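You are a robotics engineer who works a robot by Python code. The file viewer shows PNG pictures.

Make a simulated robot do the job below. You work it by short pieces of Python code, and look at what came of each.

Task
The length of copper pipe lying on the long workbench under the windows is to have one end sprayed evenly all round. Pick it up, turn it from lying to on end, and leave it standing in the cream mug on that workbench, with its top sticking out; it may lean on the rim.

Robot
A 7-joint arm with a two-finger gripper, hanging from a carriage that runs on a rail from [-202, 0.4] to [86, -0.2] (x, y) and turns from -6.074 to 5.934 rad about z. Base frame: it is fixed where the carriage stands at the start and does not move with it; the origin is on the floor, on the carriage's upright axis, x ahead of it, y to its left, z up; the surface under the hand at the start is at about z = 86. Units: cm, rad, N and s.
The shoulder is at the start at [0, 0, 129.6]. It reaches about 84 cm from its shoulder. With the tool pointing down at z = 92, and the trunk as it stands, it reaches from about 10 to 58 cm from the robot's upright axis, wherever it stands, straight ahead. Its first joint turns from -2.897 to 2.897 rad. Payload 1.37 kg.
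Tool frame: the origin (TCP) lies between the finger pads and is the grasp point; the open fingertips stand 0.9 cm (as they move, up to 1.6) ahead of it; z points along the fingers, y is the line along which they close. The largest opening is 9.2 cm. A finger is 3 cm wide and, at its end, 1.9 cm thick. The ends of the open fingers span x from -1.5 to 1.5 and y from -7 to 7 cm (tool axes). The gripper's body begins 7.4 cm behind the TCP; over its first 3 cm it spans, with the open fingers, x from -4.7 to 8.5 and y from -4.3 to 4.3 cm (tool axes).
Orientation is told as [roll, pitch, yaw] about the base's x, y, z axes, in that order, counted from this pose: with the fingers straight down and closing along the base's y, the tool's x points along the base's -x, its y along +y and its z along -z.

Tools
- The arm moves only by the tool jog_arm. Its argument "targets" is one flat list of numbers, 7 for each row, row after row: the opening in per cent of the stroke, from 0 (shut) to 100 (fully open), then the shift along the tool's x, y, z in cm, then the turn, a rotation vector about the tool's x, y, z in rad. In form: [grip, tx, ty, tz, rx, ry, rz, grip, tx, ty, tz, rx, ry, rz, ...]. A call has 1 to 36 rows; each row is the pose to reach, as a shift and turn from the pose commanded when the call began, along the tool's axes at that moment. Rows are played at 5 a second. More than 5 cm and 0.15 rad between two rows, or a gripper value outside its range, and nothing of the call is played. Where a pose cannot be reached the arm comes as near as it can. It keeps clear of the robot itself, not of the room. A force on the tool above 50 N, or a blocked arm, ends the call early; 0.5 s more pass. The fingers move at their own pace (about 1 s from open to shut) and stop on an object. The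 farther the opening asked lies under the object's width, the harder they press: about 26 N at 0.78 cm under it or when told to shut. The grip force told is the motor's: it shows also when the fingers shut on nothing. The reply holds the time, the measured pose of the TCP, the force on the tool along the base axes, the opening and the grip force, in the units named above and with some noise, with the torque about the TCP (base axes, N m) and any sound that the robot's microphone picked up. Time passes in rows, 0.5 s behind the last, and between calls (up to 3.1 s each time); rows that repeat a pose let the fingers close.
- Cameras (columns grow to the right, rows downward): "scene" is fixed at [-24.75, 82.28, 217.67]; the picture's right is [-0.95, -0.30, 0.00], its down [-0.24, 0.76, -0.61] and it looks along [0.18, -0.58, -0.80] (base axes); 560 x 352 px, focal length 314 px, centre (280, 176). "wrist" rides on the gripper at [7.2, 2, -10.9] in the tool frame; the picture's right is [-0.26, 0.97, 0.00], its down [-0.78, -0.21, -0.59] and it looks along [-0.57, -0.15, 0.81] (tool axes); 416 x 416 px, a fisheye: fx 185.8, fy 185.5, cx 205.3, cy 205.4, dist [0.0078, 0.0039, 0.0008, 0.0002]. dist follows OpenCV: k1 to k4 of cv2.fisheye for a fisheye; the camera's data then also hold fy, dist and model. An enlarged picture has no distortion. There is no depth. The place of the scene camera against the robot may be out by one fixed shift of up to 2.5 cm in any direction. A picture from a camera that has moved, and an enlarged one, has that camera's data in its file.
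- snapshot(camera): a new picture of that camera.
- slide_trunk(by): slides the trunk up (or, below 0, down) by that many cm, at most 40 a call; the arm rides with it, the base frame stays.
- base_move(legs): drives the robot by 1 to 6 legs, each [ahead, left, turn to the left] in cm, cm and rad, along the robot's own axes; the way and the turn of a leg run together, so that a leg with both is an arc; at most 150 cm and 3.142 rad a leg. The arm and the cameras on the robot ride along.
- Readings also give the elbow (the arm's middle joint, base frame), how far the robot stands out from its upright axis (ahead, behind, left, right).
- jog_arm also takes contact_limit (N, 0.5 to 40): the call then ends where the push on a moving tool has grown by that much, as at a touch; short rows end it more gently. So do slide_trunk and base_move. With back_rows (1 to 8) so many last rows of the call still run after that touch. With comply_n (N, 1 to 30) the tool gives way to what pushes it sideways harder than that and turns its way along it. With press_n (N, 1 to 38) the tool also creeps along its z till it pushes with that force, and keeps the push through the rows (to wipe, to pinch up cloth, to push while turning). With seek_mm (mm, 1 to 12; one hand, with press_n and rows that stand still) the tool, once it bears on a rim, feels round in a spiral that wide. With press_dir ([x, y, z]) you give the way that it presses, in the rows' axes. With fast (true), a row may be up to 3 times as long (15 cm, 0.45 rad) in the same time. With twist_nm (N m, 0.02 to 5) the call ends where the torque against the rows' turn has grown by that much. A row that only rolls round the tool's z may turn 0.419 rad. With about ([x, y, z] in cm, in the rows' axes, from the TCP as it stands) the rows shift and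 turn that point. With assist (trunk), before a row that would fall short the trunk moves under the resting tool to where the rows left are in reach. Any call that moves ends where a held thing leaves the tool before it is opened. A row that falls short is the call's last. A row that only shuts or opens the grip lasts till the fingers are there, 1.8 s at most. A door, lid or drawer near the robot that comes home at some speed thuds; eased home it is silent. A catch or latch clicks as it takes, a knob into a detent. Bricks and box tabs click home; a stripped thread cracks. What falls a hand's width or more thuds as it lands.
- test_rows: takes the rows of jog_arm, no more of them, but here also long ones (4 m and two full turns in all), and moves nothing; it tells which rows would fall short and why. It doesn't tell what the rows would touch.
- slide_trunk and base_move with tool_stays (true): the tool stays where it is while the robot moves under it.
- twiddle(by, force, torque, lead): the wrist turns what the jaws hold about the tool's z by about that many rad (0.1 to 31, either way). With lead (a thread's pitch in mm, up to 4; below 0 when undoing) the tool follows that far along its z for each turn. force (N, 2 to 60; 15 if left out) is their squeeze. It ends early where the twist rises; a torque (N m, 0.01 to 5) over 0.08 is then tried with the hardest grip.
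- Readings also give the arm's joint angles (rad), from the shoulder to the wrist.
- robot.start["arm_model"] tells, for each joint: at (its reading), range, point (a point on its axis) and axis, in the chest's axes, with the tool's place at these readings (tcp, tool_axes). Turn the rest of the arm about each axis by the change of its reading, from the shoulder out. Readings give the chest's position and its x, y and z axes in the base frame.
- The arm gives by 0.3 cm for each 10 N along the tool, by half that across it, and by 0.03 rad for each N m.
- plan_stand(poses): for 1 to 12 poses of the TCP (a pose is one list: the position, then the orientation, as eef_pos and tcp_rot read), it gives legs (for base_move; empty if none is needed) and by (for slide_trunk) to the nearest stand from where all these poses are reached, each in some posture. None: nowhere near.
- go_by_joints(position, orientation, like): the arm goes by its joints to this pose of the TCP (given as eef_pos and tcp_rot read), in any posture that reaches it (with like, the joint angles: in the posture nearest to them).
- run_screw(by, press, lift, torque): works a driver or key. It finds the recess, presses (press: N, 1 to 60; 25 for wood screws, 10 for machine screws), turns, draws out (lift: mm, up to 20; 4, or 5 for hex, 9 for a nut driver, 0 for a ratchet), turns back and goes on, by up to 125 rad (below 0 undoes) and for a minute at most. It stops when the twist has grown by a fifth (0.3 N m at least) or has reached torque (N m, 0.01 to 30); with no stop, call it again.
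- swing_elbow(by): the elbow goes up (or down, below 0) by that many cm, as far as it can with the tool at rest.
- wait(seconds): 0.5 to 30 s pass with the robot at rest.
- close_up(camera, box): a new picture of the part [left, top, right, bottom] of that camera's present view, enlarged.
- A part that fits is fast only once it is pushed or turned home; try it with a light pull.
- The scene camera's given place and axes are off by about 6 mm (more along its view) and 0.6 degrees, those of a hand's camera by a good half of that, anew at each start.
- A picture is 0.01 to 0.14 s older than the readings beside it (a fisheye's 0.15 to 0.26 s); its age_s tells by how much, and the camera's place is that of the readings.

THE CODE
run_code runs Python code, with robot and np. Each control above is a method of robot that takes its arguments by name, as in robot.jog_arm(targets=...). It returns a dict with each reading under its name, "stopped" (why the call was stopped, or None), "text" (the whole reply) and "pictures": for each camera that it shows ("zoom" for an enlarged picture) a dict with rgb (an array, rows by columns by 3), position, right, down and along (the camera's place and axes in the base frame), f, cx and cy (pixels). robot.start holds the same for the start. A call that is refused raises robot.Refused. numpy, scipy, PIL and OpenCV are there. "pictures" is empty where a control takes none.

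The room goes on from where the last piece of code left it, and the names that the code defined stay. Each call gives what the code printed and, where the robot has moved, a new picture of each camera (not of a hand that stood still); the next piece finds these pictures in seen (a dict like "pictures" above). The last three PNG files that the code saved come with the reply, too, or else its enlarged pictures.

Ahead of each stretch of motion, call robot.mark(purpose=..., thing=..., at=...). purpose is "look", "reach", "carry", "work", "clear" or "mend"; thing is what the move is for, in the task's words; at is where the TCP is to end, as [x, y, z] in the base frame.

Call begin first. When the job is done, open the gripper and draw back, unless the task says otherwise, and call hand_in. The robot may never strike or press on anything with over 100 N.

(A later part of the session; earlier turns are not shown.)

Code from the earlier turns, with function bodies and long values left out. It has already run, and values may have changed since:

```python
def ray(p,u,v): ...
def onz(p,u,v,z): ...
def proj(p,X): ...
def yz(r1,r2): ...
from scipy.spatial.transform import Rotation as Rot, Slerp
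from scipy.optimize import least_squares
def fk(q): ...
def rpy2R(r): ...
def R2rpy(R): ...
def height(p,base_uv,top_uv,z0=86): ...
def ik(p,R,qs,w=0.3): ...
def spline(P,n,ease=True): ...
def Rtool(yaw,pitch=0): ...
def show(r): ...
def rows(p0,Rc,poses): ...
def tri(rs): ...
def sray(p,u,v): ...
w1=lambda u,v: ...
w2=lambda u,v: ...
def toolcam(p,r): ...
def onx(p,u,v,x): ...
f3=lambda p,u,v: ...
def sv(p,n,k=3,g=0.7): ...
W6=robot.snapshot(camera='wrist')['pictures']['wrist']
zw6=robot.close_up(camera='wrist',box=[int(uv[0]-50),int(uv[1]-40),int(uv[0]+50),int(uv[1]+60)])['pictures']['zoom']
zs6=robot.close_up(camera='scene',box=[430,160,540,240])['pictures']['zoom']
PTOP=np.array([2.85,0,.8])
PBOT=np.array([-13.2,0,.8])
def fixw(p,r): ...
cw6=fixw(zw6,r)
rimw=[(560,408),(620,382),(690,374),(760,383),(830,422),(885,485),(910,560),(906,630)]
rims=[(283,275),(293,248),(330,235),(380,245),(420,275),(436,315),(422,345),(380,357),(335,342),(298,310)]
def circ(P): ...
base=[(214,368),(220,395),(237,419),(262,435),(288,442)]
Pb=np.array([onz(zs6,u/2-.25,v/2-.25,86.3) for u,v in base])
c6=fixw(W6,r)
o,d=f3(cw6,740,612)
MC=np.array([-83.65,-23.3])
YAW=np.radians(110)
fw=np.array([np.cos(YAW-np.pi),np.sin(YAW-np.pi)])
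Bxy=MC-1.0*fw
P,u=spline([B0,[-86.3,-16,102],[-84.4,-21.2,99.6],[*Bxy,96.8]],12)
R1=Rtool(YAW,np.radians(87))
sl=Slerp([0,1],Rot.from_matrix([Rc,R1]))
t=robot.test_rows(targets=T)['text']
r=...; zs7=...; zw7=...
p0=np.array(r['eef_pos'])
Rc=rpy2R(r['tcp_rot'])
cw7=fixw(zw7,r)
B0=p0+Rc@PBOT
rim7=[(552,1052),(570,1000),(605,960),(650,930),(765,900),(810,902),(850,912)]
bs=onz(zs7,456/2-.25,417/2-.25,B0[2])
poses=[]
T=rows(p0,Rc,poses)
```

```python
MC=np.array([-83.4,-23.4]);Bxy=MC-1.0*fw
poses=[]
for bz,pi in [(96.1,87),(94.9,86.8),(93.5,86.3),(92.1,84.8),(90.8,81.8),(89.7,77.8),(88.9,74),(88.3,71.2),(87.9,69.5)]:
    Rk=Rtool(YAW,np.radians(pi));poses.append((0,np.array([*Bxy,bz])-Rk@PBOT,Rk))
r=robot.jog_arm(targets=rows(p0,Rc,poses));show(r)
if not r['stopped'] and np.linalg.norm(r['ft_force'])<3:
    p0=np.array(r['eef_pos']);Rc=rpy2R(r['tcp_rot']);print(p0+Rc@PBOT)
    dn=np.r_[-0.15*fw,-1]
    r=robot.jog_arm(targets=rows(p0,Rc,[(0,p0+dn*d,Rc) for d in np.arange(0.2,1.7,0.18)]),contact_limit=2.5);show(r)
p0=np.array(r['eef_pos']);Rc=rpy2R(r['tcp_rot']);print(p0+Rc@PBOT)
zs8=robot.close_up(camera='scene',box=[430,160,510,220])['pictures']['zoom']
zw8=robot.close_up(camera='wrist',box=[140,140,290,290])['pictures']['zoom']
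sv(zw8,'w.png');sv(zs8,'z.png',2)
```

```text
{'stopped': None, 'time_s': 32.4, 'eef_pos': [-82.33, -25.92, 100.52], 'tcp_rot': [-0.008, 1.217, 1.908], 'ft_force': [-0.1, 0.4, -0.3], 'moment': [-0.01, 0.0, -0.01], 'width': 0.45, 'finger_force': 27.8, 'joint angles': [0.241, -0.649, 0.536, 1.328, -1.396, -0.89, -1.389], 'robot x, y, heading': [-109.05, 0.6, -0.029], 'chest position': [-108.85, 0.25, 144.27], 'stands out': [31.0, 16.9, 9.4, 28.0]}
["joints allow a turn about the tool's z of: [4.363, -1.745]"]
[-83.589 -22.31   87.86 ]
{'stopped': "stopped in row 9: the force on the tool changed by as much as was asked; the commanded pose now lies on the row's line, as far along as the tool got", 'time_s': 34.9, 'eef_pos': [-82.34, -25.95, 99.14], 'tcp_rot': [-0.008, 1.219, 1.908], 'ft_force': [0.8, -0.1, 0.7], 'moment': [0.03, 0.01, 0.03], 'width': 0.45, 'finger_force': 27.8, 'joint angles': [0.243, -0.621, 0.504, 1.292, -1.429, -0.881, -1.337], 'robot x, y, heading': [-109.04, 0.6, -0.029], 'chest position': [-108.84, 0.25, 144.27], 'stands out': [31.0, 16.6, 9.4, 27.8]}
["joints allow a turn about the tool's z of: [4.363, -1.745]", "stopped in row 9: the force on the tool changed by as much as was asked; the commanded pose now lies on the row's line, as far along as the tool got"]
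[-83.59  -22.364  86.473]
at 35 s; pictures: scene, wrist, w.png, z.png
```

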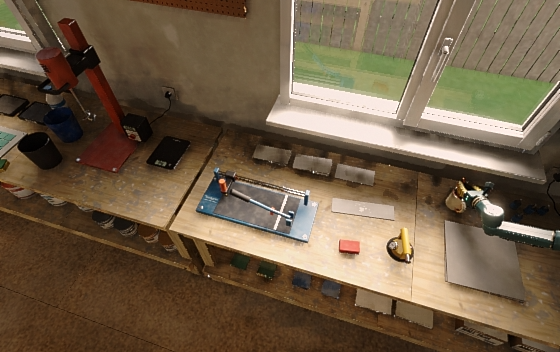

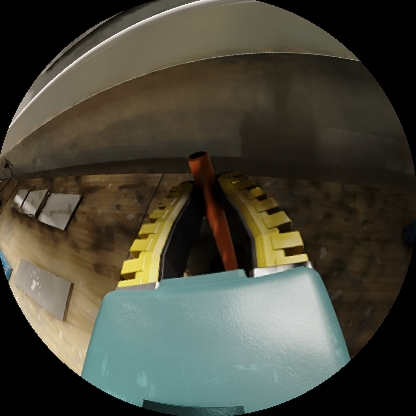

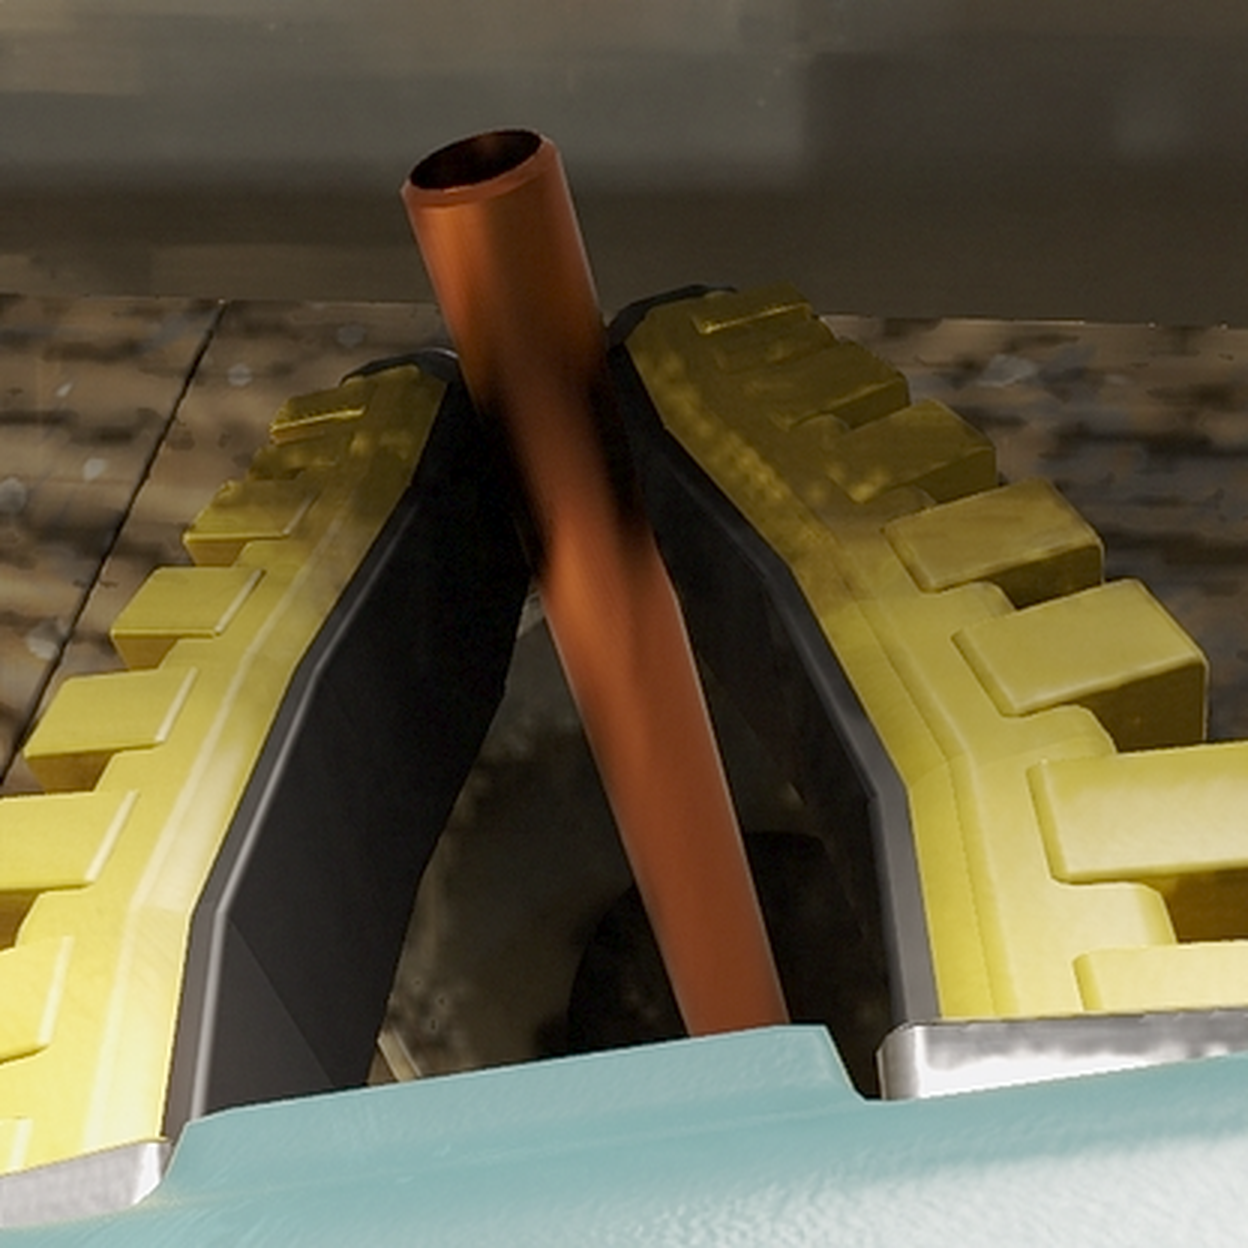

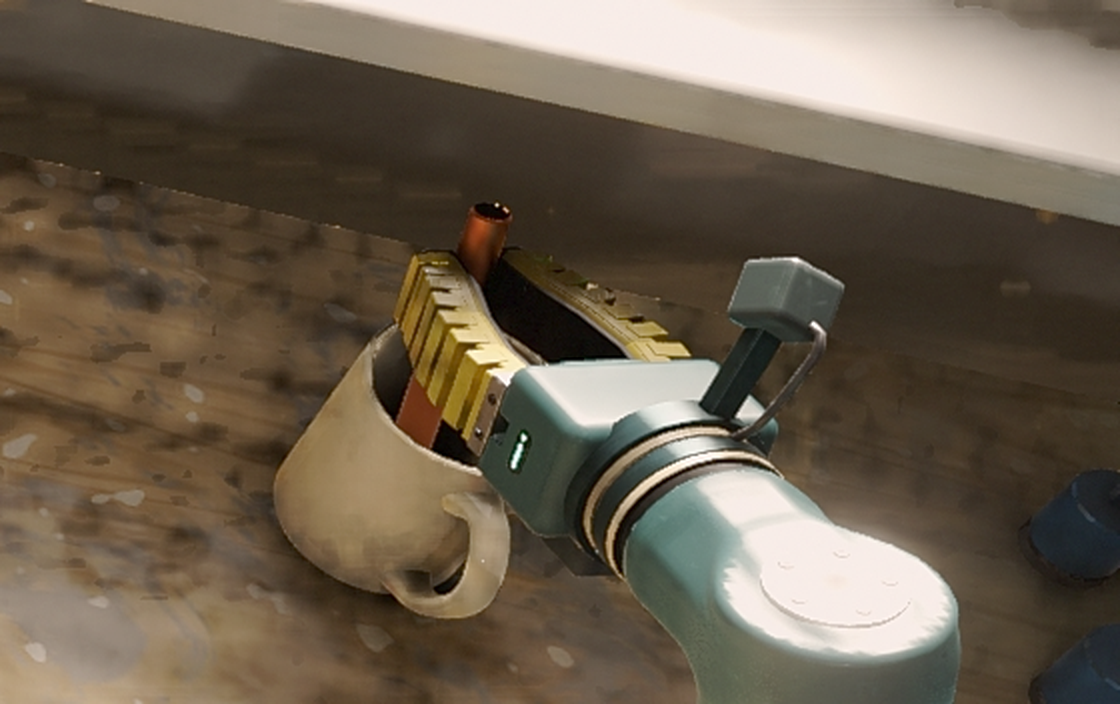

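```python
Bn=p0+Rc@PBOT
ps=[]
for dg in (1.1,2.1):
    Rk=Rc@Rot.from_rotvec([0,-np.radians(dg),0]).as_matrix();ps.append((0,Bn+[0,0,.03]-Rk@PBOT,Rk))
r=robot.jog_arm(targets=rows(p0,Rc,ps));show(r)
p0=np.array(r['eef_pos']);Rc=rpy2R(r['tcp_rot'])
end=p0+Rc@[2.5,0,-14]
ps=[(22,p0,Rc),(50,p0,Rc)]+[(g,p0+Rc@[x,0,z],Rc) for g,x,z in [(62,0,-.8),(75,.1,-2.4),(90,.4,-4.8),(100,.9,-7.6),(100,1.6,-10.4),(100,2.2,-12.7),(100,2.5,-14)]]
T=rows(p0,Rc,ps);t=robot.test_rows(targets=T)['text'];print(t)
if 'every row' in t and not r['stopped']:
    robot.mark(purpose='clear',thing='copper pipe',at=[float(v) for v in end])
    r=robot.jog_arm(targets=T);show(r)
zs9=robot.close_up(camera='scene',box=[420,170,500,225])['pictures']['zoom']
zw9=robot.close_up(camera='wrist',box=[130,90,290,250])['pictures']['zoom']
sv(zw9,'w.png');sv(zs9,'z.png',2)
```

```text
{'stopped': None, 'time_s': 36.0, 'eef_pos': [-82.37, -26.05, 99.05], 'tcp_rot': [-0.012, 1.177, 1.906], 'ft_force': [-0.3, 0.2, -0.1], 'moment': [0.04, 0.02, 0.02], 'width': 0.45, 'finger_force': 27.8, 'joint angles': [0.248, -0.63, 0.531, 1.299, -1.36, -0.873, -1.401], 'robot x, y, heading': [-109.04, 0.6, -0.029], 'chest position': [-108.85, 0.25, 144.27], 'stands out': [31.0, 16.7, 9.4, 28.1]}
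["joints allow a turn about the tool's z of: [4.363, -2.094]"]
every row is in reach
{'stopped': None, 'time_s': 38.6, 'eef_pos': [-86.36, -14.98, 106.48], 'tcp_rot': [-0.011, 1.177, 1.899], 'ft_force': [0.0, 0.8, -0.1], 'moment': [0.01, 0.04, 0.0], 'width': 9.18, 'finger_force': 0.0, 'joint angles': [-0.436, -0.927, 0.677, 1.611, -1.173, -1.548, -1.349], 'robot x, y, heading': [-109.04, 0.6, -0.029], 'chest position': [-108.84, 0.25, 144.27], 'stands out': [31.0, 19.5, 11.3, 18.2]}
["joints allow a turn about the tool's z of: [4.363, -1.745]"]
at 39 s; pictures: scene, wrist, w.png, z.png
```

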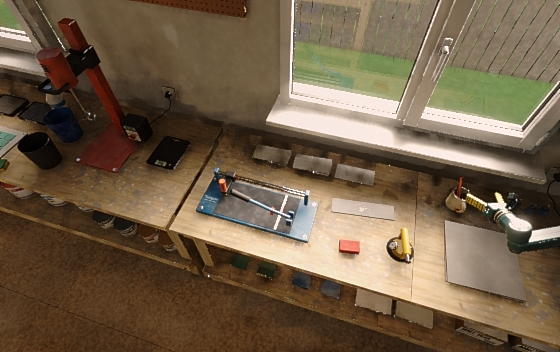

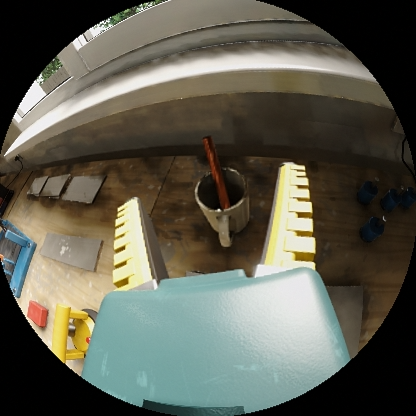

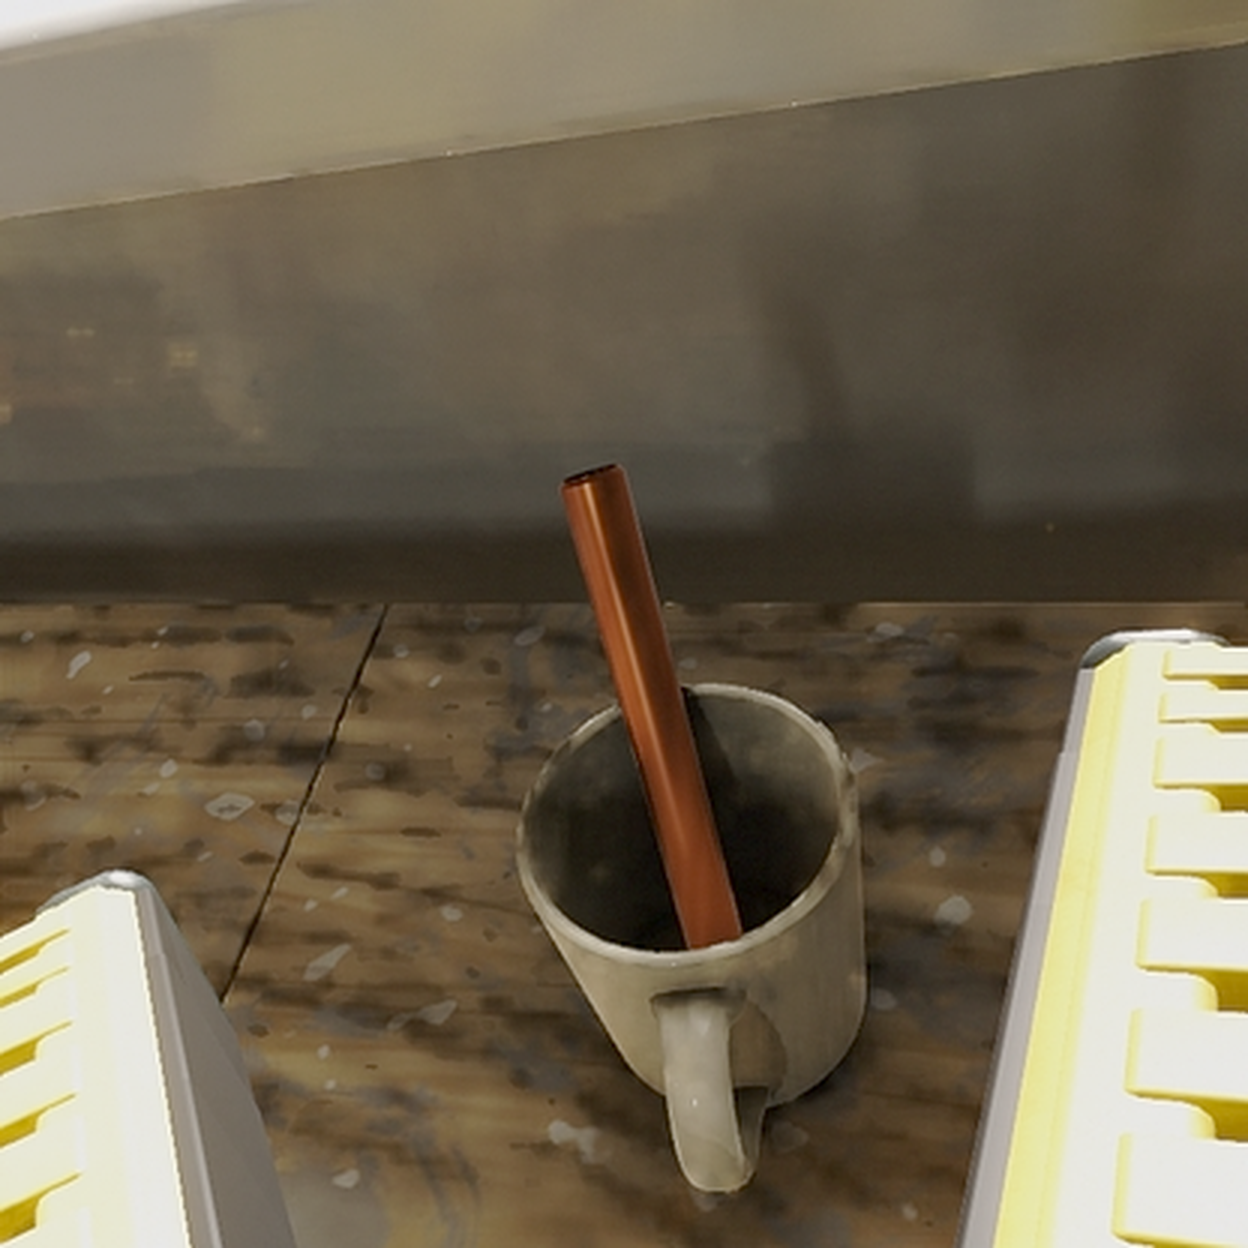

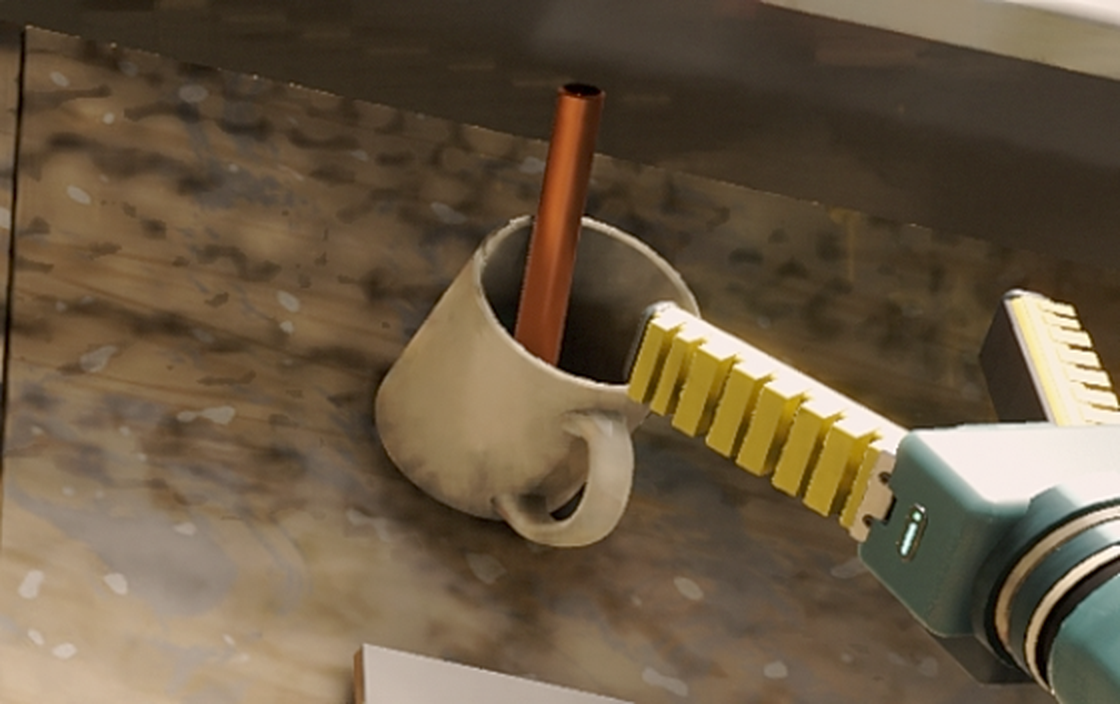

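```python
o,d=ray(zs9,581/2,91/2)
X,e=tri([f3(fixw(zw9,r),592,476),(o+[-2.3,-1.0,0],d)]);print(X,e,'above rim',X[2]-95.6,'lean',np.degrees(np.arctan2(np.linalg.norm(X[:2]-MC)-2.73,X[2]-95.6)),'hand distance',np.linalg.norm(X-r['eef_pos']))
z=robot.close_up(camera='scene',box=[420,170,500,225])
```

```text
[-81.37  -28.905 100.399] [0.06, 0.06] above rim 4.799270086297142 lean 33.171655242459614 hand distance 15.992974873494463
at 39 s; pictures: 067_zoom.png
```

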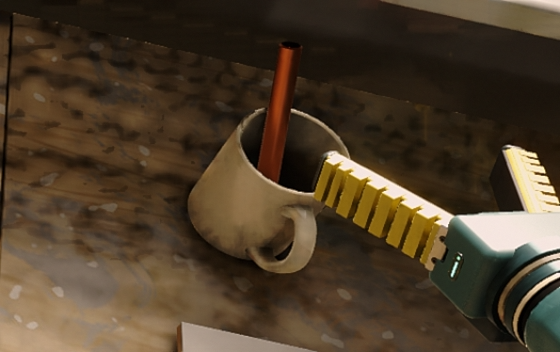

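Request:
hand_in()

```text
Handed in.
```

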